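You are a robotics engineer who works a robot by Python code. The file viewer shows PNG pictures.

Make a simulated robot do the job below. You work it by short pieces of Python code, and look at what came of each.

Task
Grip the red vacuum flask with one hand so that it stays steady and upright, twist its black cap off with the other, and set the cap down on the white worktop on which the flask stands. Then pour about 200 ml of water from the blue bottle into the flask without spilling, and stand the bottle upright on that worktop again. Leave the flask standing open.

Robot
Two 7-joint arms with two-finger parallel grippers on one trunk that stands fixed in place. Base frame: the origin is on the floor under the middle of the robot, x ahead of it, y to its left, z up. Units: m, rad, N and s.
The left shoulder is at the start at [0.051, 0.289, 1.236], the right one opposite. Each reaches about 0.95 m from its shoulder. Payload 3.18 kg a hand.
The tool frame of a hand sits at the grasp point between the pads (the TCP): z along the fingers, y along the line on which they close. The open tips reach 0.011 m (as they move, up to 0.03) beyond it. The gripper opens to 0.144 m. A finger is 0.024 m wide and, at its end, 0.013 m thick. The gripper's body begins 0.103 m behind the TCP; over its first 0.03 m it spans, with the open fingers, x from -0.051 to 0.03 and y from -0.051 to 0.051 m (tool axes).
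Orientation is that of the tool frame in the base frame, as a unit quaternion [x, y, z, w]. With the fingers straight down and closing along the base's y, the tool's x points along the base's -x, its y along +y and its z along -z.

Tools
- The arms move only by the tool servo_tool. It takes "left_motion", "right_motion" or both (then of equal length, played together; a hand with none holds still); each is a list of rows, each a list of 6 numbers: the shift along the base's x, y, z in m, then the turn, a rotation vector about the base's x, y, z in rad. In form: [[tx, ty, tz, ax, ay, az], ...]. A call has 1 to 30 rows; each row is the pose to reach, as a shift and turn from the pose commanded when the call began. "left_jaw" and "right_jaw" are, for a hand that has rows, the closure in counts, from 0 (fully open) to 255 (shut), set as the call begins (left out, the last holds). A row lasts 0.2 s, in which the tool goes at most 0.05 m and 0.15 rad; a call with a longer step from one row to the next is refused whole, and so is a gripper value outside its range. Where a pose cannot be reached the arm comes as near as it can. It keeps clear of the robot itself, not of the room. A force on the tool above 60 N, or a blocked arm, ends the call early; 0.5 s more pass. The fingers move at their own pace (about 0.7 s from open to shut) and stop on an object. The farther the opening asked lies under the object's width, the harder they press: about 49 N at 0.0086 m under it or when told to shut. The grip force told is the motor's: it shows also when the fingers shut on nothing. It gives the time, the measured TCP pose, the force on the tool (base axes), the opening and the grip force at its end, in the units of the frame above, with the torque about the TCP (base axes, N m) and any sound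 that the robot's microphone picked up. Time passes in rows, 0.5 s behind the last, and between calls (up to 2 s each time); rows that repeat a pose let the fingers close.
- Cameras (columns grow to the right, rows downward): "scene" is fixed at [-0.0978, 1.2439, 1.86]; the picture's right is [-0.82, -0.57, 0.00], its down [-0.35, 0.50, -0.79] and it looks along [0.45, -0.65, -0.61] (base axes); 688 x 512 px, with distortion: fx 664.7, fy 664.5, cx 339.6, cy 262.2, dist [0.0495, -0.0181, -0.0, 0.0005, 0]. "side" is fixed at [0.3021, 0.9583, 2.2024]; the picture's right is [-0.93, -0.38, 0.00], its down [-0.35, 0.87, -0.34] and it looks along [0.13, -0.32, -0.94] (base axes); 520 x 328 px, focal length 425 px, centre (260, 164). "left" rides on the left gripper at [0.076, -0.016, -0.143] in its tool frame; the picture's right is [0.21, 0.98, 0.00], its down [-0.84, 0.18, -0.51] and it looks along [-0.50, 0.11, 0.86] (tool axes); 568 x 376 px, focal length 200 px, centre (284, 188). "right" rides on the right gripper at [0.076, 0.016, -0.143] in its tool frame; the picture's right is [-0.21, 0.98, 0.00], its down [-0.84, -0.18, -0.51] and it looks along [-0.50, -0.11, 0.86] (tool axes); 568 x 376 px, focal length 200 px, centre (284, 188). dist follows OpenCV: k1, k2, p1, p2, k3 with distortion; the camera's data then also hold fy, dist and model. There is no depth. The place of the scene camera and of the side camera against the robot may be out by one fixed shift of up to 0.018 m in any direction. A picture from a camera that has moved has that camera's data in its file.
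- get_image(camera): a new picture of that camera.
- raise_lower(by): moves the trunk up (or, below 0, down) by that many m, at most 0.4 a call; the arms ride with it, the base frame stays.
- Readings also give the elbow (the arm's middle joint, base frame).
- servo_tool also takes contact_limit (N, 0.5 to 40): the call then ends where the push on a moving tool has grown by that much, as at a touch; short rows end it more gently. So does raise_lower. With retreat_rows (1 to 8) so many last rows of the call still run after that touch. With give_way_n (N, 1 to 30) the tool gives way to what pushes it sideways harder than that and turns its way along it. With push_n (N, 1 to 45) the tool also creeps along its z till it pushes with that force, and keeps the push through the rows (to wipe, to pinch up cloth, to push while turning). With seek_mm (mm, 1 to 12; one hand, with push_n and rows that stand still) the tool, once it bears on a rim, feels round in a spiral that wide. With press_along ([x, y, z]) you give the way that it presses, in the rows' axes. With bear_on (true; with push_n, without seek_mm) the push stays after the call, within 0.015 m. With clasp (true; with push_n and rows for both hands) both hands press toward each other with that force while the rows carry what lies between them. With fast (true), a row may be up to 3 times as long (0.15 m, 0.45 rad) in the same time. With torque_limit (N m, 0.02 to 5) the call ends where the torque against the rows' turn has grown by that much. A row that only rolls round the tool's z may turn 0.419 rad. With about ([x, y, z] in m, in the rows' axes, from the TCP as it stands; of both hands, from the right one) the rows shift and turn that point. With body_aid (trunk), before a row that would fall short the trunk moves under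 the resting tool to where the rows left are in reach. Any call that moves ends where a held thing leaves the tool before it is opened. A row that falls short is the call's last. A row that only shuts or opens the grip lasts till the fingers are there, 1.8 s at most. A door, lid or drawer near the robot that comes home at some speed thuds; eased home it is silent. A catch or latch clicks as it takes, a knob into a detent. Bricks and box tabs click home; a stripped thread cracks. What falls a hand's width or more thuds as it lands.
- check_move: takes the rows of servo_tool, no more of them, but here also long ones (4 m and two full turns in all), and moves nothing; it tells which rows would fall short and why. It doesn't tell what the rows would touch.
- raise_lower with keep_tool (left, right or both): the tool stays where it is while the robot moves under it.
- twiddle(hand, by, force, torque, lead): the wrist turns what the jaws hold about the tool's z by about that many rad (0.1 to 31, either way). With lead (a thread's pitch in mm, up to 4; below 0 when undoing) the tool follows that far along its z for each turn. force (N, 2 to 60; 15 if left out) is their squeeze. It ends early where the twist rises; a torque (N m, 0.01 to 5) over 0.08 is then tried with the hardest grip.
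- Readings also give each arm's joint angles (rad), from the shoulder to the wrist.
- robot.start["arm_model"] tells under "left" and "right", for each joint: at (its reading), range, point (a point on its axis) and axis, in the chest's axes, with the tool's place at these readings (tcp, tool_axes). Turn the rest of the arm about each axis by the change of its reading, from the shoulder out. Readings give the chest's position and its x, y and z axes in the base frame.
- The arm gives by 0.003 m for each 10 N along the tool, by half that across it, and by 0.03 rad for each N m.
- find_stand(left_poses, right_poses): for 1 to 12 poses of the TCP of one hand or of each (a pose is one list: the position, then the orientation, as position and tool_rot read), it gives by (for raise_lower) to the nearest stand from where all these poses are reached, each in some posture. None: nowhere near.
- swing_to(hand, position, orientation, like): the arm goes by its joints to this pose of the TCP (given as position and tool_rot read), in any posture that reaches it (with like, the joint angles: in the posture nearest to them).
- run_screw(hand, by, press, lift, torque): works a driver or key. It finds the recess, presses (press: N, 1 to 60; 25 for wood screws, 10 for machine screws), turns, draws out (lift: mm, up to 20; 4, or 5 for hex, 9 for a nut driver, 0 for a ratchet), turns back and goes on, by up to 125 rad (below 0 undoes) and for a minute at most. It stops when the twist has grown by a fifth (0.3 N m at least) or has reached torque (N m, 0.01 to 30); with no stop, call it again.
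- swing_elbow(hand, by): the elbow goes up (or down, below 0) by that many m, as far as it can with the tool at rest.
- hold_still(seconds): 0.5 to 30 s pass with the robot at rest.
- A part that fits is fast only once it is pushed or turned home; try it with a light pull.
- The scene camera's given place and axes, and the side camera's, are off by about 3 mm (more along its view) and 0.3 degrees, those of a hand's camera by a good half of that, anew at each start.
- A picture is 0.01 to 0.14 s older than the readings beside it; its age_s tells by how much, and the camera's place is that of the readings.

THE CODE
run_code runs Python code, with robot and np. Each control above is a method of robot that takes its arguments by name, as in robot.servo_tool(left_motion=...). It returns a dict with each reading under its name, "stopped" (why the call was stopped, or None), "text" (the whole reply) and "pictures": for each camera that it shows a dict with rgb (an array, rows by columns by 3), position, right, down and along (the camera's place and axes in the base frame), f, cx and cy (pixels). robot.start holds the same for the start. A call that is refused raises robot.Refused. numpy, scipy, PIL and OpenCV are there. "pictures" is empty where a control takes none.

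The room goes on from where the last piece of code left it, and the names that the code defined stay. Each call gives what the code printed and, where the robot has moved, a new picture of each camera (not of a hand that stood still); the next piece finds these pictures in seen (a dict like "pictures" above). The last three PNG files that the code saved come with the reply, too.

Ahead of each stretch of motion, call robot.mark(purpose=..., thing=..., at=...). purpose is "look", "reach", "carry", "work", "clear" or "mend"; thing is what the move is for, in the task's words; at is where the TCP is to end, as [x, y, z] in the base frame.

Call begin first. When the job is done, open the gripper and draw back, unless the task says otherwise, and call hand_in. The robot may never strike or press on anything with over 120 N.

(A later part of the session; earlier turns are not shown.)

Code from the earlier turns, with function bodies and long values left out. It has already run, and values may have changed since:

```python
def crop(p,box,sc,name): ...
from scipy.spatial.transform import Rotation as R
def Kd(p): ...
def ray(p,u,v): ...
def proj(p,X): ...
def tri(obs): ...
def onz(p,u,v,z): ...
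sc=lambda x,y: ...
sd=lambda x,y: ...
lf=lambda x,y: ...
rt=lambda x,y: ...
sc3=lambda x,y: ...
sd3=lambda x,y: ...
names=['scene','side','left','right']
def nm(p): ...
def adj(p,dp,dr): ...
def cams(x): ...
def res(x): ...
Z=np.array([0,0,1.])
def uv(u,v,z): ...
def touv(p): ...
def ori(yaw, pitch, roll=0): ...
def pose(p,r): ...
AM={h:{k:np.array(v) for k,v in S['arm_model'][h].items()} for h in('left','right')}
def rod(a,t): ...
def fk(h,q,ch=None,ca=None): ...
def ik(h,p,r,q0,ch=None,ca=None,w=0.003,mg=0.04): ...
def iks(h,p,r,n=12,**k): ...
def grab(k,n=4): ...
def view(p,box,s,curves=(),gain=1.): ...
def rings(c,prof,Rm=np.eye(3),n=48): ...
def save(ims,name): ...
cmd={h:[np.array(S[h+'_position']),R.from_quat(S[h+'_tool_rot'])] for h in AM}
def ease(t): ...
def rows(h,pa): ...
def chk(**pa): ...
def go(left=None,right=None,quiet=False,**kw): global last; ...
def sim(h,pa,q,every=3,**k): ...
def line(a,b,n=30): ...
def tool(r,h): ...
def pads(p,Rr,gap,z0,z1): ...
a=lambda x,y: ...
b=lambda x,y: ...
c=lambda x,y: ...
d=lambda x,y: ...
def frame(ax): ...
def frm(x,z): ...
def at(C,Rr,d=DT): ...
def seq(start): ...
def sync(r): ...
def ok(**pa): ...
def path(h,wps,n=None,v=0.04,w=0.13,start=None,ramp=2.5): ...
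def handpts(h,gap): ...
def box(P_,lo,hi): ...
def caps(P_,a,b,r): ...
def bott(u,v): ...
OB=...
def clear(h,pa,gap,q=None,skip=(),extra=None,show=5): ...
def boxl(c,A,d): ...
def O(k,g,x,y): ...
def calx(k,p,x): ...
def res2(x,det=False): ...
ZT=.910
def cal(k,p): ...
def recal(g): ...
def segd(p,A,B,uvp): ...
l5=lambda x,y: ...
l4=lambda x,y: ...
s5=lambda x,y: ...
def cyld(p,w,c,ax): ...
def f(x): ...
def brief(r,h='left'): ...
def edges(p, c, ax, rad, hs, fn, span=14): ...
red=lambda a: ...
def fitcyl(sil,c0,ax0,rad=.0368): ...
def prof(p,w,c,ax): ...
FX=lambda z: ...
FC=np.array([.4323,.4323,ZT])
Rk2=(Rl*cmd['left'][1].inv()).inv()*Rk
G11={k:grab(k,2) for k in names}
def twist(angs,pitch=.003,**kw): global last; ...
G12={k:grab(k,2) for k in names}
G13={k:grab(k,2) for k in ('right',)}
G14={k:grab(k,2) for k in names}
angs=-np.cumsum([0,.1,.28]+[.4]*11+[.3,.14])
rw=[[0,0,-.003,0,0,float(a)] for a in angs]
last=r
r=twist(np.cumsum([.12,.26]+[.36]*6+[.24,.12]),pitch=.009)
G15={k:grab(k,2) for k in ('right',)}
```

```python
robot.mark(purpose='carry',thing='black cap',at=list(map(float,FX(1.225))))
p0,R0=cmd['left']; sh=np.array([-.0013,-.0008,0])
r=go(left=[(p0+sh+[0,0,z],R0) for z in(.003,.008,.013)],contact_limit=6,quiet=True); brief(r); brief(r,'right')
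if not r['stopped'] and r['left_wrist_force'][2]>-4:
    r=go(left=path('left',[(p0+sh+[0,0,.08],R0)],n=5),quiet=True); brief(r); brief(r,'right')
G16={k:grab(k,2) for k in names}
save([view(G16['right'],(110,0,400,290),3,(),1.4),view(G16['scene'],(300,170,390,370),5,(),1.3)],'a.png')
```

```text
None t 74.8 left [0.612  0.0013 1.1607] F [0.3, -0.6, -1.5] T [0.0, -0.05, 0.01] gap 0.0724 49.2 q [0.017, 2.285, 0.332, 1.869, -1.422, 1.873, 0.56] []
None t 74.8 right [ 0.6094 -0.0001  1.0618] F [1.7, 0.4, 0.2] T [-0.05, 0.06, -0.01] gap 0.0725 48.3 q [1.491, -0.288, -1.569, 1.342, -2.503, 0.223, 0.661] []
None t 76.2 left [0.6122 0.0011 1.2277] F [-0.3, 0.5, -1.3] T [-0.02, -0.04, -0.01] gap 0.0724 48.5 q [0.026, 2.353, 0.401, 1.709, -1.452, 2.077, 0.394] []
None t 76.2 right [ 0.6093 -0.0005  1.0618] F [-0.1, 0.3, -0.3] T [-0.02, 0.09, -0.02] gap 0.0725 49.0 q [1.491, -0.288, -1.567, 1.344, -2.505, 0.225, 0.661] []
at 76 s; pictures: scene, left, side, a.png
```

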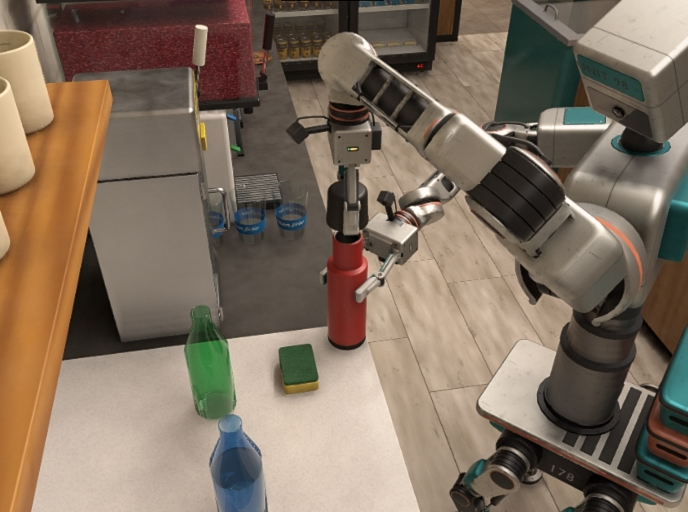

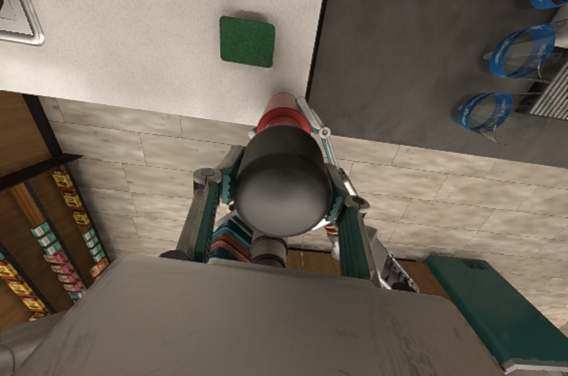

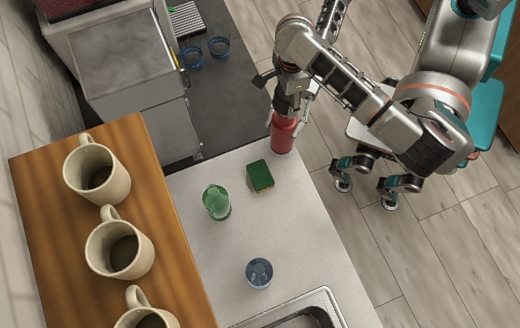

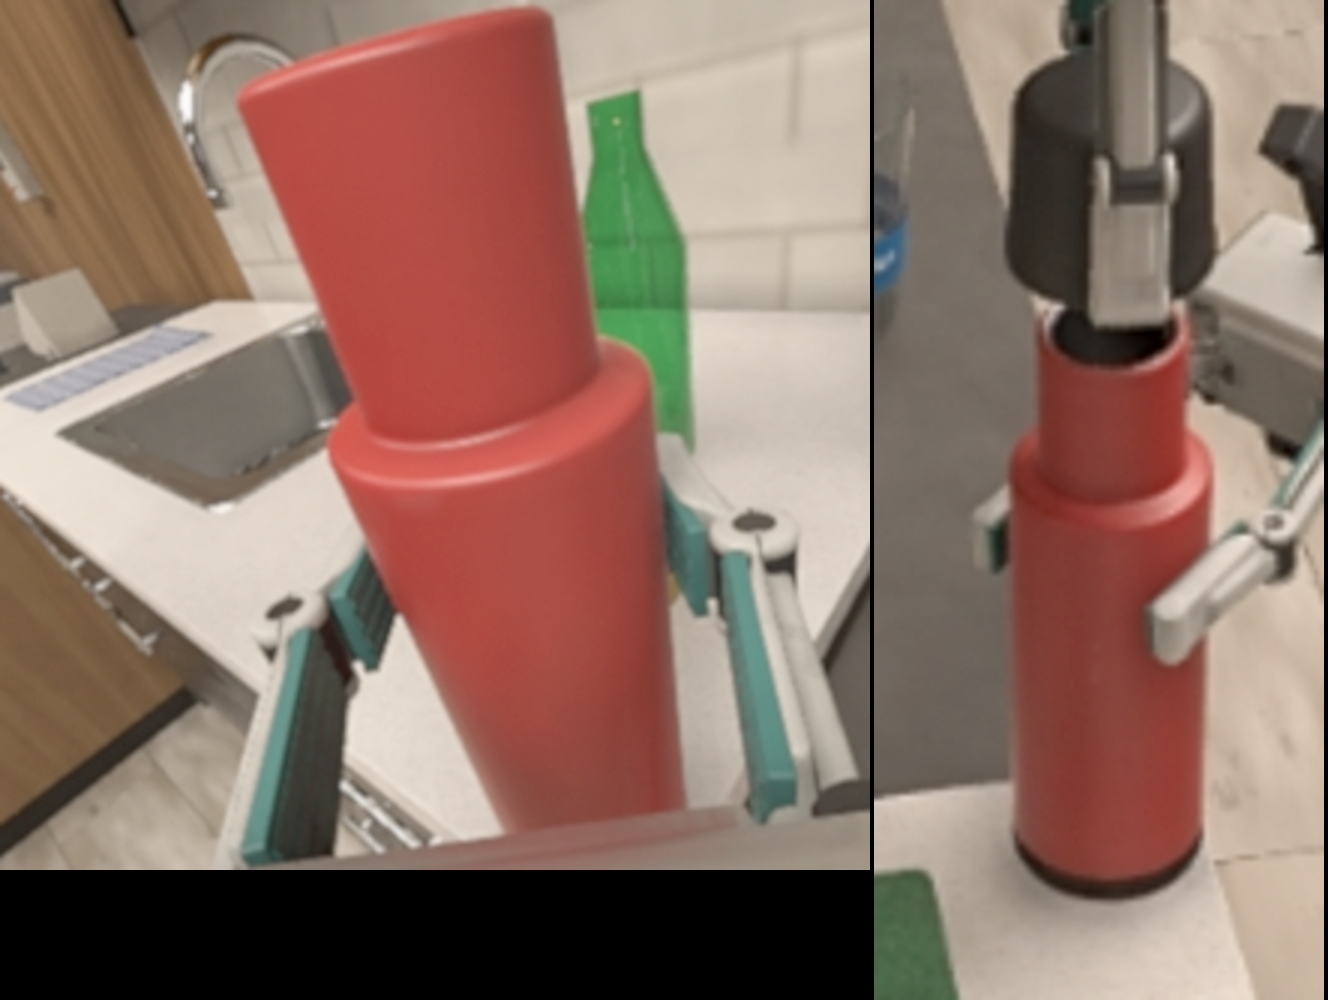

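```python
print([prof(G16['right'],(110+w[0]/3,w[1]/3),FC,Z) for w in((239,98),(552,16),(357,402),(598,342))])
OB['flask']=lambda Q:np.minimum(caps(Q,touv(FC),touv(FC+[0,0,.175]),.039),caps(Q,touv(FC),touv(FC+[0,0,.238]),.029))
OB['green']=bott(.875,.130); OB['blue']=bott(.840,.364)
B0=uv(.840,.3635,ZT); BH=.232; HG=.09; DB=.004; RL=.0135
KP=uv(.70,.215,ZT); ZK=ZT+.0325
capx=np.vstack(rings([0,0,0],[(.037,.0325),(.034,-.03)],n=12))
botx=np.vstack(rings([-HG,0,DB],[(.036,0),(.036,.05),(.036,.1),(.036,.15),(.026,.185),(.016,.215),(.015,.232)],np.eye(3)[:,[1,2,0]],16))
ZM=1.16
def pourpose(th,psi,back=.008,up=.013,pit=0):
    Rr_=ori(psi,0,th)*R.from_rotvec([np.radians(pit),0,0]); hd=np.radians(psi-90); d=np.array([np.cos(hd),np.sin(hd),0]); t=np.radians(th)
    ax=d*np.sin(t)+Z*np.cos(t); assert np.allclose(ax,Rr_.apply([1,0,0]),atol=1e-6)
    lip=FX(ZM+up)-back*d; mouth=lip+RL*(-d*np.cos(t)+Z*np.sin(t))
    return at(mouth-(BH-HG)*ax,Rr_,DB)
def seq2(yb,psi):
    out=[]
    def add(n,w,ex=None,skip=(),gap=.073,**k):
        st=out[-1][1][-1] if out else cmd['left']; out.append((n,path('left',w,start=st,**k),ex,skip,gap))
    Rk3=ori(yb,90); Rb=ori(yb,0); BG=B0+[0,0,HG]
    add('cap',[(uv(.655,.11,1.2),Rk3),(KP+[0,0,.09],Rk3),(np.r_[KP[:2],ZK],Rk3)],capx)
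    add('to bottle',[(KP+[0,0,.105],Rk3),at(BG+[0,0,.02],ori(yb,25),.11),at(BG,Rb,.07),at(BG,Rb,DB)],gap=.105)
    add('to pour',[at(BG+[0,0,.04],Rb,DB),at([.385,.70,1.11],ori((yb+psi)/2-5,0,25),DB),pourpose(62,psi,.016,.03)],botx,('blue',))
    add('pour',[pourpose(72,psi),pourpose(88,psi)],botx,('blue',))
    add('back',[pourpose(62,psi,.016,.03),at([.385,.70,1.11],ori((yb+psi)/2-5,0,25),DB),at(BG+[0,0,.04],Rb,DB),at(BG,Rb,DB)],botx,('blue',))
    add('to flask',[at(BG+[0,0,.02],Rb,.09),at(FX(1.05),ori(-20,0),.16),at(FX(1.04),ori(-20,0),DB)],skip=('rhand',),gap=.105)
    add('flask back',[at(FX(1.08),ori(-20,0),DB),at(uv(.78,0,1.085),ori(10,0),DB),at(uv(.85,.015,1.04),ori(20,0),DB)],skip=('rhand','flask'),gap=.09)
    return out
for yb,psi in((25,-12),):
    print('=====',yb,psi); q=None
    for n,pa,ex,skip,gap in seq2(yb,psi):
        print(n); q=clear('left',pa,gap,q,skip,ex,show=4)
```

```text
[(np.float64(0.2529), np.float64(0.027)), (np.float64(0.2524), np.float64(0.0265)), (np.float64(0.2001), np.float64(0.0278)), (np.float64(0.199), np.float64(0.0269))]
===== 25 -12
cap
   0 [ 0.03  2.35  0.38  1.7  -1.46  2.09  0.35] [0.11 0.54 1.42]
   4 [ 0.32  2.2   0.02  1.74 -1.65  2.13 -0.15] [0.05 0.58 1.37]
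   8 [ 0.65  2.05 -0.53  1.85 -1.76  1.88 -0.14] [0.01 0.62 1.3 ]
   12 [ 0.73  1.97 -0.82  1.92 -1.79  1.6   0.01] [0.01 0.63 1.26]
  rows 13 ikerr 0.0000 jointmargin 0.22 {'white': (0.0, 12, 48), 'sponge': (0.034, 12, 29), 'flask': (0.016, 1, 51)}
to bottle
   0 [ 0.73  1.97 -0.8   1.91 -1.79  1.62 -0.  ] [0.01 0.63 1.27]
   4 [ 0.94  2.15 -0.83  2.01 -1.74  1.55 -0.01] [-0.05  0.61  1.29]
   8 [ 1.43  2.44 -1.25  2.08 -1.72  1.07 -0.15] [-0.18  0.55  1.22]
   12 [ 2.93  2.53 -1.48  2.   -2.53  1.88 -0.98] [-0.02  0.52  0.89]
   16 [ 1.86  2.47 -2.01  1.87  0.87  0.3  -2.86] [-0.19  0.54  1.09]
   18 [ 1.93  2.39 -2.02  1.81  0.9   0.25 -2.86] [-0.17  0.56  1.07]
  rows 19 ikerr 0.0636 jointmargin 0.04 {'white': (0.02, 0, 0), 'blue': (0.016, 17, 0), 'sponge': (0.021, 0, 28)}
to pour
   0 [ 1.92  2.39 -2.    1.82  0.91  0.23 -2.85] [-0.17  0.56  1.08]
   4 [ 1.58  2.38 -1.76  1.95  0.72  0.41 -2.8 ] [-0.17  0.56  1.17]
   8 [ 1.55  2.35 -1.65  2.14  0.52  0.37 -2.96] [-0.16  0.57  1.18]
   12 [ 1.65  2.21 -1.63  2.21  0.17  0.25 -2.96] [-0.13  0.6   1.15]
   13 [ 1.66  2.2  -1.63  2.21  0.15  0.24 -2.96] [-0.12  0.6   1.15]
  rows 14 ikerr 0.0000 jointmargin 0.04 {'white': (0.008, 0, 48), 'green': (0.02, 10, 53), 'flask': (0.014, 13, 144)}
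pour
   0 [ 1.66  2.2  -1.63  2.21  0.12  0.24 -2.96] [-0.12  0.6   1.15]
   4 [ 1.63  2.2  -1.49  2.2  -0.19  0.25 -2.96] [-0.12  0.6   1.16]
   5 [ 1.62  2.2  -1.47  2.2  -0.21  0.25 -2.96] [-0.12  0.6   1.16]
  rows 6 ikerr 0.0000 jointmargin 0.04 {'green': (0.032, 0, 52), 'flask': (-0.009, 3, 144)}
back
   0 [ 1.63  2.2  -1.48  2.2  -0.19  0.25 -2.95] [-0.12  0.6   1.16]
   4 [ 1.72  2.21 -1.66  2.22  0.    0.22 -2.8 ] [-0.12  0.6   1.14]
   8 [ 1.69  2.37 -1.7   2.13  0.2   0.32 -2.58] [-0.17  0.56  1.14]
   12 [ 1.78  2.39 -1.82  1.88  0.39  0.3  -2.42] [-0.18  0.56  1.12]
   16 [ 2.04  2.43 -2.02  1.81  0.44  0.17 -2.43] [-0.17  0.55  1.05]
  rows 17 ikerr 0.0000 jointmargin 0.05 {'white': (0.0, 16, 48), 'green': (0.018, 6, 53), 'flask': (-0.004, 0, 144)}
to flask
   0 [ 2.02  2.45 -2.    1.82  0.44  0.18 -2.42] [-0.17  0.54  1.05]
   4 [ 1.4   2.53 -1.97  2.01  0.9   0.74 -2.96] [-0.21  0.52  1.21]
   8 [ 1.17  2.53 -1.97  2.24  0.57  1.04 -2.96] [-0.18  0.52  1.28]
   12 [ 1.21  2.51 -1.94  2.47  0.5   0.88 -2.96] [-0.19  0.53  1.26]
   16 [ 1.79  2.22 -2.09  2.47  0.89  0.23 -2.96] [-0.13  0.59  1.11]
  rows 17 ikerr 0.0225 jointmargin 0.04 {'white': (0.037, 0, 55), 'blue': (0.014, 1, 22), 'flask': (0.01, 14, 0)}
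flask back
   0 [ 1.75  2.21 -2.04  2.47  0.89  0.24 -2.94] [-0.13  0.6   1.12]
   4 [ 2.58  2.34 -2.35  2.47  0.74 -0.59 -2.47] [-0.06  0.57  0.95]
   8 [ 2.38  1.8  -2.53  2.18 -0.13 -0.95 -1.16] [0.04 0.65 1.09]
   9 [ 2.35  1.77 -2.53  2.16 -0.15 -0.98 -1.1 ] [0.04 0.65 1.1 ]
  rows 10 ikerr 0.0213 jointmargin 0.04 {'machine': (0.03, 9, 23), 'green': (0.011, 9, 3), 'sponge': (0.048, 9, 13)}
at 76 s; pictures: none, as the robot has not moved
```

```python
ZM=1.164
def flaskd(Q,c=None):
    c=touv(FC) if c is None else c; rz=np.c_[np.hypot(Q[:,0]-c[0],Q[:,1]-c[1]),Q[:,2]]
    return np.minimum(box(rz,[-1,0],[.0375,1.11]),box(rz,[-1,0],[.0275,ZM]))
OB['flask']=flaskd
def seq3(yb,psi,yf=-35,pb=0):
    out=[]; Rb=ori(yb,0); BG=B0+[0,0,HG]
    def add(n,w,ex=None,skip=(),gap=.073,**k):
        st=out[-1][1][-1] if out else at(BG,Rb,.09); out.append((n,path('left',w,start=st,**k),ex,skip,gap))
    add('in',[at(BG,Rb,DB)],gap=.105)
    mid=at([.37,.70,1.11],ori((yb+psi)/2-8,0,22),DB)
    add('to pour',[at(BG+[0,0,.04],Rb,DB),mid,pourpose(62,psi,.016,.03)],botx,('blue',))
    add('pour',[pourpose(72,psi),pourpose(88,psi)],botx,('blue',))
    add('back',[pourpose(62,psi,.016,.03),mid,at(BG+[0,0,.04],Rb,DB),at(BG,Rb,DB)],botx,('blue',))
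    add('to flask',[at(BG+[0,0,.02],Rb,.09),at(FX(1.05),ori(yf,0),.14),at(FX(1.04),ori(yf,0),DB)],skip=('rhand',),gap=.105)
    add('flask back',[at(FX(1.08),ori(yf,0),DB),at(uv(.77,0,1.085),ori(10,0),DB),at(uv(.848,.002,1.04),ori(22,0),DB)],skip=('rhand','flask'),gap=.09)
    return out
def score(q,sq):
    Qs=[q];E=0; lab=[]
    for n,pa,*_ in sq:
        for p,r_ in pa:
            q,e=ik('left',p,r_,q); Qs.append(q); E=max(E,e); lab.append(n)
    Qs=np.array(Qs); rg=AM['left']['range']; mg=np.minimum(Qs-rg[:,0],rg[:,1]-Qs); ip=[i+1 for i,l in enumerate(lab) if l=='pour']
    return 'err %.3f'%E,'margins',np.round(mg.min(0),2),'maxstep %.2f'%abs(np.diff(Qs,axis=0)).max(),'pour',np.round(Qs[ip[-1]],2)
for yb,psi in((20,-12),(0,-12),(40,-12)):
    sq=seq3(yb,psi); p,r_=at(B0+[0,0,HG],ori(yb,0),.09); print('=====',yb,psi)
    for j2 in(.3,.6,.9):
      for j5,j6,j7 in((-1.5,.6,-1),(0,.6,-2),(1.5,-.6,-2),(0,-.6,-1),(-2.5,.6,0)):
        q,e=ik('left',p,r_,[-.7,j2,.3,2.0,j5,j6,j7],w=.002)
        if e<.002: print(np.round(q,2),*score(q,sq))
```

```text
===== 20 -12
[-0.71  0.4   1.36  1.84 -1.26  0.74 -1.27] err 0.024 margins [0.36 0.39 1.14 0.05 0.04 1.54 0.93] maxstep 0.43 pour [-0.67  0.9   1.31  2.2  -1.53  0.74 -2.07]
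[-1.11  0.5   1.22  1.84 -0.3   0.45 -1.87] err 0.024 margins [0.04 0.39 1.07 0.06 0.04 1.74 0.78] maxstep 1.06 pour [-1.11  0.95  1.5   2.2  -1.12  0.43 -2.22]
[-1.11  0.5   1.22  1.84 -0.3   0.45 -1.87] err 0.024 margins [0.04 0.39 1.07 0.06 0.04 1.74 0.78] maxstep 1.06 pour [-1.11  0.95  1.5   2.2  -1.12  0.43 -2.22]
[-1.06  0.48  1.23  1.84 -0.46  0.47 -1.74] err 0.024 margins [0.04 0.39 1.07 0.06 0.04 1.74 0.78] maxstep 1.06 pour [-1.11  0.95  1.5   2.2  -1.12  0.43 -2.22]
[-0.72  0.4   1.36  1.84 -1.24  0.73 -1.28] err 0.024 margins [0.35 0.39 1.14 0.05 0.04 1.54 0.93] maxstep 0.44 pour [-0.68  0.9   1.31  2.2  -1.52  0.73 -2.07]
[-1.11  0.5   1.22  1.84 -0.3   0.45 -1.87] err 0.024 margins [0.04 0.39 1.07 0.06 0.04 1.74 0.78] maxstep 1.06 pour [-1.11  0.95  1.5   2.2  -1.12  0.43 -2.22]
[-1.11  0.5   1.22  1.84 -0.3   0.45 -1.87] err 0.024 margins [0.04 0.39 1.07 0.06 0.04 1.74 0.78] maxstep 1.06 pour [-1.11  0.95  1.5   2.2  -1.12  0.43 -2.22]
[-1.06  0.49  1.23  1.84 -0.45  0.46 -1.75] err 0.024 margins [0.04 0.39 1.07 0.06 0.04 1.74 0.78] maxstep 1.06 pour [-1.11  0.95  1.5   2.2  -1.12  0.43 -2.22]
[-0.73  0.4   1.36  1.84 -1.23  0.72 -1.28] err 0.024 margins [0.34 0.39 1.15 0.05 0.04 1.55 0.93] maxstep 0.45 pour [-0.69  0.9   1.31  2.2  -1.51  0.72 -2.07]
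[-1.11  0.5   1.22  1.84 -0.3   0.45 -1.87] err 0.024 margins [0.04 0.39 1.07 0.06 0.04 1.74 0.78] maxstep 1.06 pour [-1.11  0.95  1.5   2.2  -1.12  0.43 -2.22]
[-1.11  0.5   1.22  1.84 -0.3   0.45 -1.87] err 0.024 margins [0.04 0.39 1.07 0.06 0.04 1.74 0.78] maxstep 1.06 pour [-1.11  0.95  1.5   2.2  -1.12  0.43 -2.22]
[-1.07  0.49  1.23  1.84 -0.44  0.46 -1.76] err 0.024 margins [0.04 0.39 1.07 0.06 0.04 1.74 0.78] maxstep 1.06 pour [-1.11  0.95  1.5   2.2  -1.12  0.43 -2.22]
===== 0 -12
[-0.72  0.66  1.39  1.34 -1.11  1.35 -1.78] err 0.024 margins [0.37 0.39 1.13 0.05 0.04 1.38 0.93] maxstep 0.41 pour [-0.63  0.89  1.29  2.2  -1.56  0.77 -2.07]
[-1.11  0.74  1.23  1.34 -0.47  1.17 -2.06] err 0.024 margins [0.04 0.39 1.07 0.06 0.04 1.54 0.78] maxstep 1.06 pour [-1.11  0.95  1.5   2.2  -1.12  0.43 -2.22]
[-1.11  0.74  1.23  1.34 -0.47  1.17 -2.06] err 0.024 margins [0.04 0.39 1.07 0.06 0.04 1.54 0.78] maxstep 1.06 pour [-1.11  0.95  1.5   2.2  -1.12  0.43 -2.22]
[-1.09  0.74  1.23  1.34 -0.5   1.18 -2.04] err 0.024 margins [0.04 0.39 1.07 0.06 0.04 1.54 0.78] maxstep 1.06 pour [-1.11  0.95  1.5   2.2  -1.12  0.43 -2.22]
[-0.72  0.66  1.39  1.34 -1.1   1.35 -1.78] err 0.024 margins [0.36 0.39 1.14 0.05 0.04 1.38 0.93] maxstep 0.42 pour [-0.64  0.89  1.29  2.2  -1.55  0.76 -2.07]
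[-1.11  0.74  1.23  1.34 -0.47  1.17 -2.06] err 0.024 margins [0.04 0.39 1.07 0.06 0.04 1.54 0.78] maxstep 1.06 pour [-1.11  0.95  1.5   2.2  -1.12  0.43 -2.22]
[-1.11  0.74  1.23  1.34 -0.47  1.17 -2.06] err 0.024 margins [0.04 0.39 1.07 0.06 0.04 1.54 0.78] maxstep 1.06 pour [-1.11  0.95  1.5   2.2  -1.12  0.43 -2.22]
[-1.1   0.74  1.23  1.34 -0.49  1.17 -2.05] err 0.024 margins [0.04 0.39 1.07 0.06 0.04 1.54 0.78] maxstep 1.06 pour [-1.11  0.95  1.5   2.2  -1.12  0.43 -2.22]
[-0.73  0.66  1.39  1.34 -1.09  1.34 -1.78] err 0.024 margins [0.35 0.39 1.14 0.05 0.04 1.39 0.93] maxstep 0.43 pour [-0.65  0.9   1.3   2.2  -1.54  0.76 -2.07]
[-1.11  0.74  1.23  1.34 -0.47  1.17 -2.06] err 0.024 margins [0.04 0.39 1.07 0.06 0.04 1.54 0.78] maxstep 1.06 pour [-1.11  0.95  1.5   2.2  -1.12  0.43 -2.22]
[-1.11  0.74  1.23  1.34 -0.47  1.17 -2.06] err 0.024 margins [0.04 0.39 1.07 0.06 0.04 1.54 0.78] maxstep 1.06 pour [-1.11  0.95  1.5   2.2  -1.12  0.43 -2.22]
[-1.11  0.74  1.23  1.34 -0.47  1.17 -2.06] err 0.024 margins [0.04 0.39 1.07 0.06 0.04 1.54 0.78] maxstep 1.06 pour [-1.11  0.95  1.5   2.2  -1.12  0.43 -2.22]
===== 40 -12
[-1.11  0.45  1.1   2.19 -0.5  -0.34 -1.34] err 0.044 margins [0.04 0.39 1.1  0.05 0.04 1.5  0.04] maxstep 1.49 pour [-1.05  0.94  1.47  2.2  -1.19  0.47 -2.18]
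[-0.95  0.38  1.13  2.19  0.03 -0.27 -2.  ] err 0.044 margins [0.04 0.39 1.1  0.05 0.04 1.5  0.04] maxstep 1.49 pour [-1.05  0.94  1.47  2.2  -1.19  0.47 -2.18]
[-0.77  0.31  1.18  2.19  0.69 -0.34 -2.73] err 0.044 margins [0.04 0.39 1.1  0.05 0.04 1.5  0.04] maxstep 1.49 pour [-1.05  0.94  1.47  2.2  -1.19  0.47 -2.18]
[-1.1   0.45  1.1   2.19 -0.47 -0.33 -1.38] err 0.044 margins [0.04 0.39 1.1  0.05 0.04 1.5  0.04] maxstep 1.49 pour [-1.05  0.94  1.47  2.2  -1.19  0.47 -2.18]
[-0.71  0.28  1.2   2.19 -2.5   0.39  0.05] err 0.024 margins [0.04 0.39 1.16 0.05 0.04 1.48 0.93] maxstep 0.59 pour [-0.74  0.91  1.33  2.2  -1.48  0.69 -2.08]
[-1.11  0.45  1.1   2.19 -0.5  -0.34 -1.34] err 0.044 margins [0.04 0.39 1.1  0.05 0.04 1.5  0.04] maxstep 1.49 pour [-1.05  0.94  1.47  2.2  -1.19  0.47 -2.18]
[-0.96  0.38  1.13  2.19  0.02 -0.27 -1.99] err 0.044 margins [0.04 0.39 1.1  0.05 0.04 1.5  0.04] maxstep 1.49 pour [-1.05  0.94  1.47  2.2  -1.19  0.47 -2.18]
[-0.78  0.31  1.18  2.19  0.67 -0.34 -2.71] err 0.044 margins [0.04 0.39 1.1  0.05 0.04 1.5  0.04] maxstep 1.49 pour [-1.05  0.94  1.47  2.2  -1.19  0.47 -2.18]
[-1.11  0.45  1.1   2.19 -0.49 -0.34 -1.36] err 0.044 margins [0.04 0.39 1.1  0.05 0.04 1.5  0.04] maxstep 1.49 pour [-1.05  0.94  1.47  2.2  -1.19  0.47 -2.18]
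[-0.71  0.29  1.2   2.19 -2.52  0.39  0.07] err 0.024 margins [0.04 0.39 1.16 0.05 0.04 1.48 0.93] maxstep 0.59 pour [-0.74  0.91  1.33  2.2  -1.48  0.69 -2.08]
[-1.11  0.45  1.1   2.19 -0.5  -0.34 -1.34] err 0.044 margins [0.04 0.39 1.1  0.05 0.04 1.5  0.04] maxstep 1.49 pour [-1.05  0.94  1.47  2.2  -1.19  0.47 -2.18]
[-0.96  0.38  1.13  2.19  0.01 -0.27 -1.97] err 0.044 margins [0.04 0.39 1.1  0.05 0.04 1.5  0.04] maxstep 1.49 pour [-1.05  0.94  1.47  2.2  -1.19  0.47 -2.18]
[-0.78  0.31  1.18  2.19  0.65 -0.33 -2.69] err 0.044 margins [0.04 0.39 1.1  0.05 0.04 1.5  0.04] maxstep 1.49 pour [-1.05  0.94  1.47  2.2  -1.19  0.47 -2.18]
[-1.11  0.45  1.1   2.19 -0.5  -0.34 -1.34] err 0.044 margins [0.04 0.39 1.1  0.05 0.04 1.5  0.04] maxstep 1.49 pour [-1.05  0.94  1.47  2.2  -1.19  0.47 -2.18]
[-0.72  0.29  1.2   2.19 -2.53  0.38  0.1 ] err 0.024 margins [0.04 0.39 1.16 0.05 0.04 1.48 0.93] maxstep 0.59 pour [-0.74  0.91  1.33  2.2  -1.48  0.69 -2.08]
at 76 s; pictures: none, as the robot has not moved
```

```python
KP=uv(.70,.225,ZT); Rk3=ori(15,90)*(ori(-140,90).inv()*Rk2).inv()*(ori(-140,90).inv()*Rk2)
pl,Rl=tool(last,'left'); dRl=Rl*cmd['left'][1].inv(); print(dRl.as_rotvec(),pl-cmd['left'][0]); Rk3=dRl.inv()*ori(15,90)
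pa=path('left',[(uv(.65,.10,1.215),Rk3),(KP+[0,0,.11],Rk3),(np.r_[KP[:2],ZK+.007],Rk3)],n=15); clear('left',pa,.073,extra=capx,show=0)
robot.mark(purpose='carry',thing='black cap',at=list(map(float,np.r_[KP[:2],ZK])))
if ok(left=pa):
    r=go(left=pa,quiet=True); brief(r)
    if not r['stopped']:
        r=go(left=[(np.r_[KP[:2],ZK+z],Rk3) for z in(.004,.002,0,-.0015,-.003,-.0045)],contact_limit=3,quiet=True); brief(r)
g=grab('left',2); g2=grab('scene',2); g3=grab('right',2)
save([view(g,(180,90,390,270),3,(),1.5),view(g2,(270,370,390,500),5),view(g3,(170,90,300,220),4)],'a.png')
```

```text
[ 0.001  -0.0082  0.0008] [0.0009 0.0008 0.0004]
  rows 15 ikerr 0.0000 jointmargin 0.21 {'white': (0.007, 14, 48), 'sponge': (0.047, 14, 29), 'flask': (0.028, 2, 51)}
None t 79.6 left [0.7012 0.2243 0.9467] F [0.7, -0.4, -0.3] T [-0.02, -0.04, 0.0] gap 0.0724 47.8 q [0.826, 1.963, -0.878, 1.909, -1.826, 1.66, -0.209] []
t: 81.5
left_position: [0.3358, 0.6526, 0.9395]
left_tool_rot: [0.991, 0.13, -0.003, 0.001]
left_wrist_force: [1.2, -1.3, 0.5]
left_wrist_torque: [0.01, -0.05, 0.03]
left_finger_gap: 0.0724
left_grip_force: 48.6
left_joint angles: [0.826, 1.96, -0.895, 1.913, -1.826, 1.635, -0.197]
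left_elbow: [0.0073, 0.6346, 1.2518]
right_position: [0.4312, 0.4303, 1.0618]
right_tool_rot: [0.55, 0.514, 0.479, -0.452]
right_wrist_force: [0.6, 0.2, -0.1]
right_wrist_torque: [0.03, 0.07, -0.01]
right_finger_gap: 0.0725
right_grip_force: 48.9
right_joint angles: [1.491, -0.288, -1.567, 1.344, -2.503, 0.225, 0.66]
right_elbow: [0.4058, -0.153, 1.0942]
left joints allow a turn about the tool's z of: [2.793, -3.316]
trunk travel left (down, up): [-0.235, 0.134]
chest position: [0.0496, -0.0004, 1.1545]
chest axes: [[0.9958, 0.0, -0.0913], [0.0, 1.0, 0.0001], [0.0913, -0.0001, 0.9958]]
stopped in row 6 (left hand): the force on the tool changed by as much as was asked; the commanded pose now lies on the row's line, as far along as the tool got
stopped in row 6 (left hand): the force on the tool changed by as much as was asked; the commanded pose now lies on the row's line, as far along as the tool got t 81.5 left [0.6989 0.224  0.9395] F [1.2, -1.3, 0.5] T [0.01, -0.05, 0.03] gap 0.0724 48.6 q [0.826, 1.96, -0.895, 1.913, -1.826, 1.635, -0.197] []
at 82 s; pictures: scene, left, side, a.png
```

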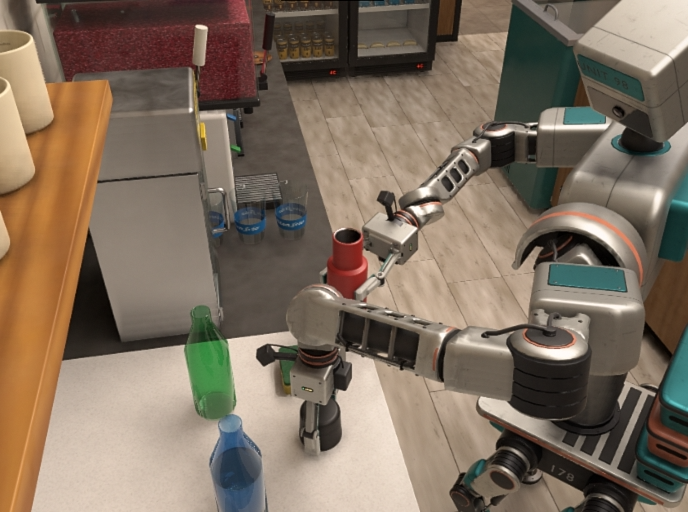

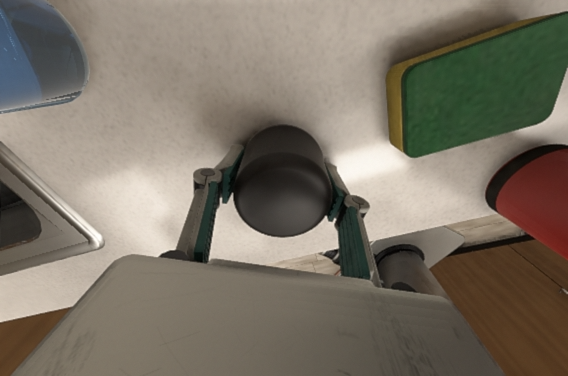

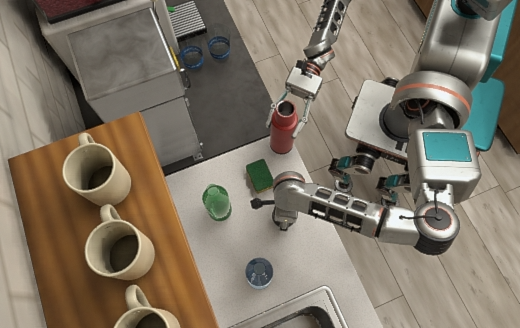

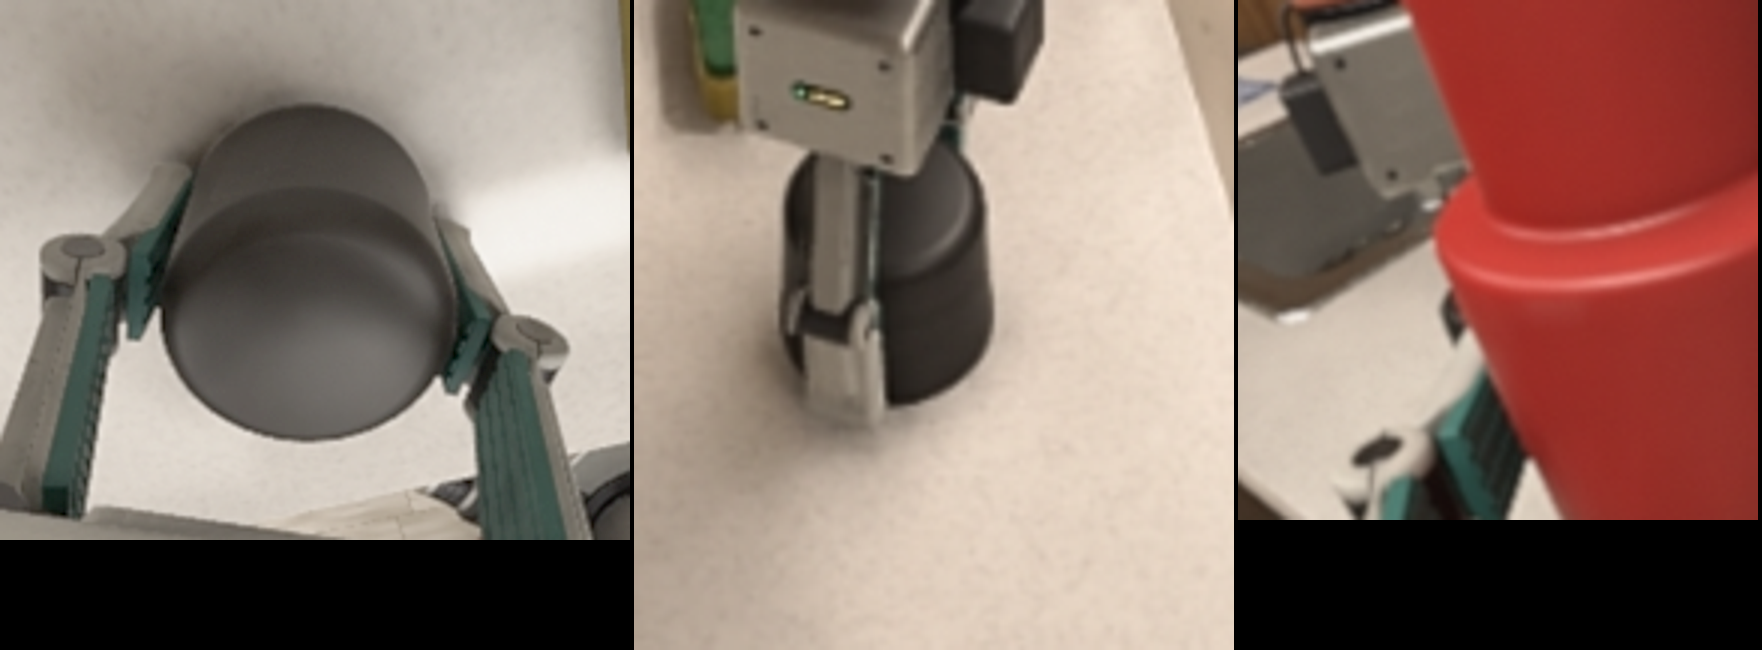

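```python
KP=np.r_[last['left_position'][:2],ZT]
OB['cap']=lambda Q:box(np.c_[np.hypot(*(Q[:,:2]-touv(KP)[:2]).T),Q[:,2]],[-1,0],[.037,.976])
Rb=ori(12,0); BG=B0+[0,0,HG]; q0=np.array(last['left_joint angles'])
for zu,pit,dd,dz in((1.03,0,.10,.02),(1.05,10,.11,.02)):
    up=path('left',[(np.r_[KP[:2],zu],cmd['left'][1])],n=5); qa=q0
    for p,r_ in up: qa,_=ik('left',p,r_,qa)
    pre=at(BG+[0,0,dz],ori(12,pit),dd); qb,e=ik('left',*pre,[-.6,.6,1.3,1.7,-1.3,1.0,-1.4]); print(np.round(qa,2),np.round(qb,2),e)
    best={}
    for t in np.linspace(0,1,11):
        p,M,js,_=fk('left',qa+t*(qb-qa)); Q=touv(np.vstack([p+handpts('left',.105)@M.T])); 
        print(round(t,1),touv(p),np.round(js[3],2),{k:round(f(Q).min(),3) for k,f in OB.items() if f(Q).min()<.06})
```

```text
[ 0.75  2.02 -0.64  1.85 -1.81  1.87 -0.33] [-0.67  0.48  1.46  1.68 -1.27  1.06 -1.42] 6.924432043955207e-06
0.0 [0.6989 0.224  1.03  ] [0.   0.62 1.28] {'cap': np.float64(0.036)}
0.1 [0.7112 0.1326 1.0208] [0.05 0.64 1.25] {'flask': np.float64(0.056), 'rhand': np.float64(0.056), 'cap': np.float64(0.032)}
0.2 [0.7099 0.0537 1.0162] [0.08 0.65 1.21] {'sponge': np.float64(0.038), 'flask': np.float64(0.006), 'rhand': np.float64(0.028)}
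0.3 [ 0.7053 -0.0053  1.0197] [0.1  0.65 1.16] {'sponge': np.float64(0.044), 'flask': np.float64(-0.015), 'rhand': np.float64(0.039)}
0.4 [ 0.7072 -0.0388  1.0298] [0.1  0.65 1.1 ] {'flask': np.float64(-0.011), 'rhand': np.float64(0.043)}
0.5 [ 0.7212 -0.0423  1.0415] [0.09 0.64 1.05] {'green': np.float64(0.057), 'flask': np.float64(-0.001), 'rhand': np.float64(0.051)}
0.6 [ 0.7467 -0.0128  1.0482] [0.06 0.62 1.  ] {'machine': np.float64(0.058), 'green': np.float64(0.037), 'flask': np.float64(0.023)}
0.7 [0.7762 0.0514 1.0457] [0.02 0.6  0.96] {'green': np.float64(0.003), 'cap': np.float64(0.048)}
0.8 [0.7967 0.1493 1.0344] [-0.03  0.57  0.94] {'green': np.float64(-0.009), 'blue': np.float64(0.025), 'cap': np.float64(0.021)}
0.9 [0.794  0.2752 1.0215] [-0.08  0.53  0.92] {'white': np.float64(0.056), 'blue': np.float64(-0.022), 'cap': np.float64(0.039)}
1.0 [0.7561 0.418  1.02  ] [-0.14  0.48  0.93] {'white': np.float64(0.059), 'blue': np.float64(0.057)}
[ 0.72  2.04 -0.58  1.83 -1.8   1.91 -0.37] [-0.85  0.53  1.54  1.74 -1.35  1.07 -1.23] 2.250290849184811e-05
0.0 [0.6989 0.224  1.05  ] [0.   0.62 1.29] {'cap': np.float64(0.055)}
0.1 [0.711  0.1366 1.0349] [0.05 0.64 1.26] {'flask': np.float64(0.059), 'rhand': np.float64(0.059), 'cap': np.float64(0.039)}
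0.2 [0.7098 0.0617 1.0228] [0.08 0.65 1.22] {'green': np.float64(0.059), 'sponge': np.float64(0.045), 'flask': np.float64(0.01), 'rhand': np.float64(0.03)}
0.3 [0.7052 0.0063 1.0177] [0.1  0.65 1.17] {'sponge': np.float64(0.036), 'flask': np.float64(-0.013), 'rhand': np.float64(0.036)}
0.4 [ 0.7067 -0.0243  1.0193] [0.1  0.65 1.11] {'flask': np.float64(-0.014), 'rhand': np.float64(0.042)}
0.5 [ 0.7196 -0.0261  1.0235] [0.08 0.64 1.06] {'green': np.float64(0.06), 'flask': np.float64(-0.003), 'rhand': np.float64(0.049)}
0.6 [0.7429 0.0042 1.0254] [0.05 0.63 1.02] {'green': np.float64(0.033), 'flask': np.float64(0.025), 'rhand': np.float64(0.057)}
0.7 [0.7694 0.0683 1.0224] [0.   0.61 0.98] {'green': np.float64(0.002), 'cap': np.float64(0.039)}
0.8 [0.7872 0.1648 1.0172] [-0.05  0.58  0.97] {'green': np.float64(0.011), 'blue': np.float64(0.028), 'cap': np.float64(0.02)}
0.9 [0.7835 0.2871 1.0184] [-0.11  0.54  0.96] {'blue': np.float64(-0.016), 'cap': np.float64(0.037)}
1.0 [0.7492 0.4225 1.0391] [-0.17  0.5   0.98] {}
at 82 s; pictures: none, as the robot has not moved
```

```python
def tob(yb):
    Rb=ori(yb,0); return path('left',[(np.r_[KP[:2],1.015],cmd['left'][1]),(uv(.715,.33,1.05),ori((yb+15)/2,60)),at(BG+[0,0,.02],ori(yb,15),.115),at(BG,Rb,.09)])
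for yb in(8,0,-10):
    pa=tob(yb); print('=====',yb); q=clear('left',pa,.105,show=4); print(ok(left=pa))
    for psi in(-12,-20): print(score(q,seq3(yb,psi)[:4]))
```

```text
===== 8
   0 [ 0.82  1.96 -0.87  1.91 -1.83  1.66 -0.21] [0.   0.63 1.26]
   4 [ 1.05  2.16 -0.92  1.95 -1.72  1.6  -0.34] [-0.07  0.6   1.27]
   8 [ 1.57  2.42 -1.33  1.9  -1.54  1.22 -0.7 ] [-0.18  0.55  1.18]
   12 [ 2.06  2.51 -1.54  1.68 -1.31  1.14 -1.21] [-0.19  0.53  1.05]
   16 [ 2.07  2.53 -1.89  1.56 -0.49  0.89 -1.91] [-0.18  0.52  1.03]
  rows 17 ikerr 0.0007 jointmargin 0.04 {'white': (0.017, 0, 6), 'blue': (0.033, 7, 6), 'sponge': (0.035, 0, 28), 'cap': (0.017, 1, 5)}
True
('err 0.000', 'margins', array([0.8 , 0.04, 0.59, 0.3 , 1.84, 1.97, 0.72]), 'maxstep 0.12', 'pour', array([ 1.96,  2.19, -1.61,  2.2 , -1.02,  0.39, -2.28]))
('err 0.000', 'margins', array([0.8 , 0.04, 0.59, 0.43, 1.9 , 1.96, 0.51]), 'maxstep 0.10', 'pour', array([ 2.17,  2.11, -1.74,  2.07, -0.96,  0.61, -2.49]))
===== 0
   0 [ 0.82  1.96 -0.87  1.91 -1.83  1.66 -0.21] [0.   0.63 1.26]
   4 [ 1.05  2.16 -0.92  1.95 -1.71  1.6  -0.38] [-0.07  0.6   1.27]
   8 [ 1.57  2.39 -1.33  1.83 -1.49  1.28 -0.86] [-0.18  0.56  1.18]
   12 [ 2.03  2.41 -1.54  1.47 -1.22  1.33 -1.46] [-0.17  0.55  1.06]
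   16 [ 2.42  2.48 -1.75  1.34 -1.09  1.35 -1.78] [-0.12  0.54  0.97]
  rows 17 ikerr 0.0000 jointmargin 0.09 {'white': (0.017, 0, 6), 'blue': (0.027, 8, 6), 'sponge': (0.035, 0, 28), 'cap': (0.017, 1, 5)}
True
('err 0.000', 'margins', array([0.42, 0.09, 0.61, 0.3 , 1.32, 1.52, 0.93]), 'maxstep 0.14', 'pour', array([ 2.49,  2.25, -1.85,  2.2 , -1.55,  0.76, -2.07]))
('err 0.000', 'margins', array([0.33, 0.09, 0.53, 0.43, 1.46, 1.52, 0.7 ]), 'maxstep 0.13', 'pour', array([ 2.64,  2.19, -1.96,  2.06, -1.4 ,  0.89, -2.31]))
===== -10
   0 [ 0.82  1.96 -0.87  1.91 -1.83  1.66 -0.21] [0.   0.63 1.26]
   4 [ 1.02  2.14 -0.89  1.94 -1.71  1.63 -0.4 ] [-0.06  0.61  1.28]
   8 [ 1.5   2.35 -1.29  1.79 -1.47  1.36 -0.95] [-0.16  0.57  1.2 ]
   12 [ 1.89  2.27 -1.52  1.27 -1.2   1.53 -1.65] [-0.14  0.59  1.11]
   16 [ 2.32  2.27 -1.81  1.01 -1.02  1.66 -2.05] [-0.09  0.59  1.02]
   17 [ 2.35  2.27 -1.83  1.   -1.01  1.66 -2.07] [-0.09  0.59  1.01]
  rows 18 ikerr 0.0000 jointmargin 0.22 {'white': (0.017, 0, 6), 'blue': (0.02, 8, 6), 'sponge': (0.035, 0, 28), 'cap': (0.017, 1, 5)}
True
('err 0.000', 'margins', array([0.47, 0.17, 0.62, 0.3 , 1.36, 1.2 , 0.93]), 'maxstep 0.18', 'pour', array([ 2.44,  2.24, -1.82,  2.2 , -1.5 ,  0.71, -2.07]))
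('err 0.000', 'margins', array([0.38, 0.22, 0.55, 0.43, 1.51, 1.2 , 0.69]), 'maxstep 0.16', 'pour', array([ 2.58,  2.18, -1.94,  2.06, -1.35,  0.85, -2.32]))
at 82 s; pictures: scene, side
```

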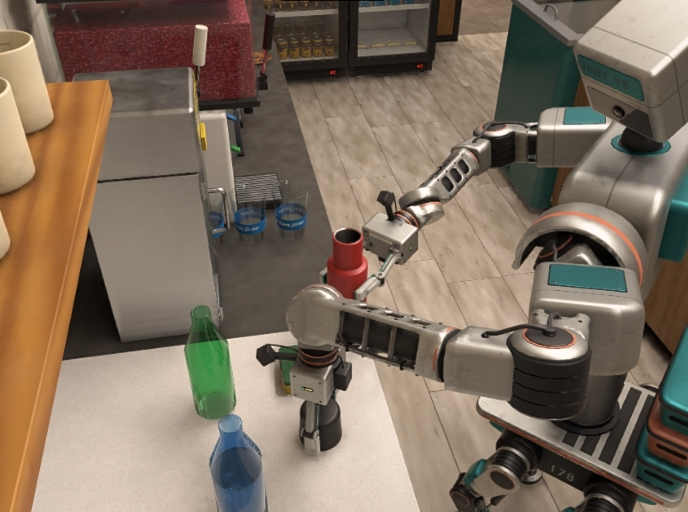

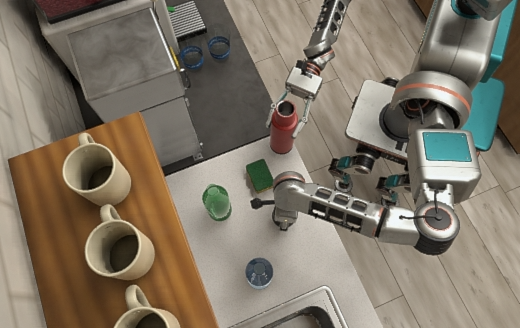

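```python
YB=-3; Rb=ori(YB,0)
robot.mark(purpose='clear',thing='black cap',at=list(map(float,np.r_[KP[:2],1.015])))
r=go(left=[tuple(cmd['left'])],left_jaw=68,quiet=True); brief(r)
pa=tob(YB)
robot.mark(purpose='reach',thing='blue bottle',at=list(map(float,at(BG,Rb,DB)[0])))
if ok(left=pa):
    r=go(left=pa)
G17={k:grab(k,3) for k in names}
bp=[(.036,0),(.036,.133),(.036,.15),(.015,.215),(.015,.232)]
cv=rings(B0,bp)
save([view(G17['left'],(190,0,370,270),4,cv,1.3),view(G17['scene'],(195,405,280,512),8,cv,1.3)],'a.png')
cv=rings(FC,[(.021,.254),(.027,.253),(.037,.19)])
save([view(G17['scene'],(320,220,375,285),12,cv,1.4),view(G17['side'],(262,90,305,140),14,cv,1.4)],'b.png')
```

```text
None t 82.3 left [0.6988 0.2239 0.9396] F [0.4, -0.6, -1.4] T [0.02, -0.02, -0.01] gap 0.105 0.1 q [0.826, 1.96, -0.895, 1.913, -1.826, 1.635, -0.197] ['left_mean force: [-0.25, -0.01, 0.13]', 'right_mean force: [0.07, -0.43, 0.03]']
left err [-0.0003  0.0013 -0.0004] [-0.0001 -0.0028 -0.0042]
t: 86.2
left_position: [0.2468, 0.857, 0.9996]
left_tool_rot: [0.706, -0.02, 0.708, 0.02]
left_wrist_force: [0.8, 0.1, 0.7]
left_wrist_torque: [-0.04, -0.01, -0.01]
left_finger_gap: 0.105
left_grip_force: 0.1
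left_joint angles: [2.377, 2.412, -1.778, 1.232, -1.026, 1.429, -1.881]
left_elbow: [-0.118, 0.5537, 0.9839]
right_position: [0.4311, 0.4305, 1.0618]
right_tool_rot: [0.551, 0.513, 0.48, -0.451]
right_wrist_force: [-1.4, -1.0, 0.1]
right_wrist_torque: [-0.04, 0.03, 0.0]
right_finger_gap: 0.0725
right_grip_force: 48.4
right_joint angles: [1.491, -0.288, -1.567, 1.344, -2.503, 0.225, 0.66]
right_elbow: [0.4058, -0.153, 1.0942]
left joints allow a turn about the tool's z of: [1.222, -6.109]
trunk travel left (down, up): [-0.235, 0.134]
chest position: [0.0485, 0.0, 1.1553]
chest axes: [[0.9959, 0.0, -0.091], [0.0, 1.0, 0.0], [0.091, 0.0, 0.9959]]
at 86 s; pictures: scene, left, side, a.png, b.png
```

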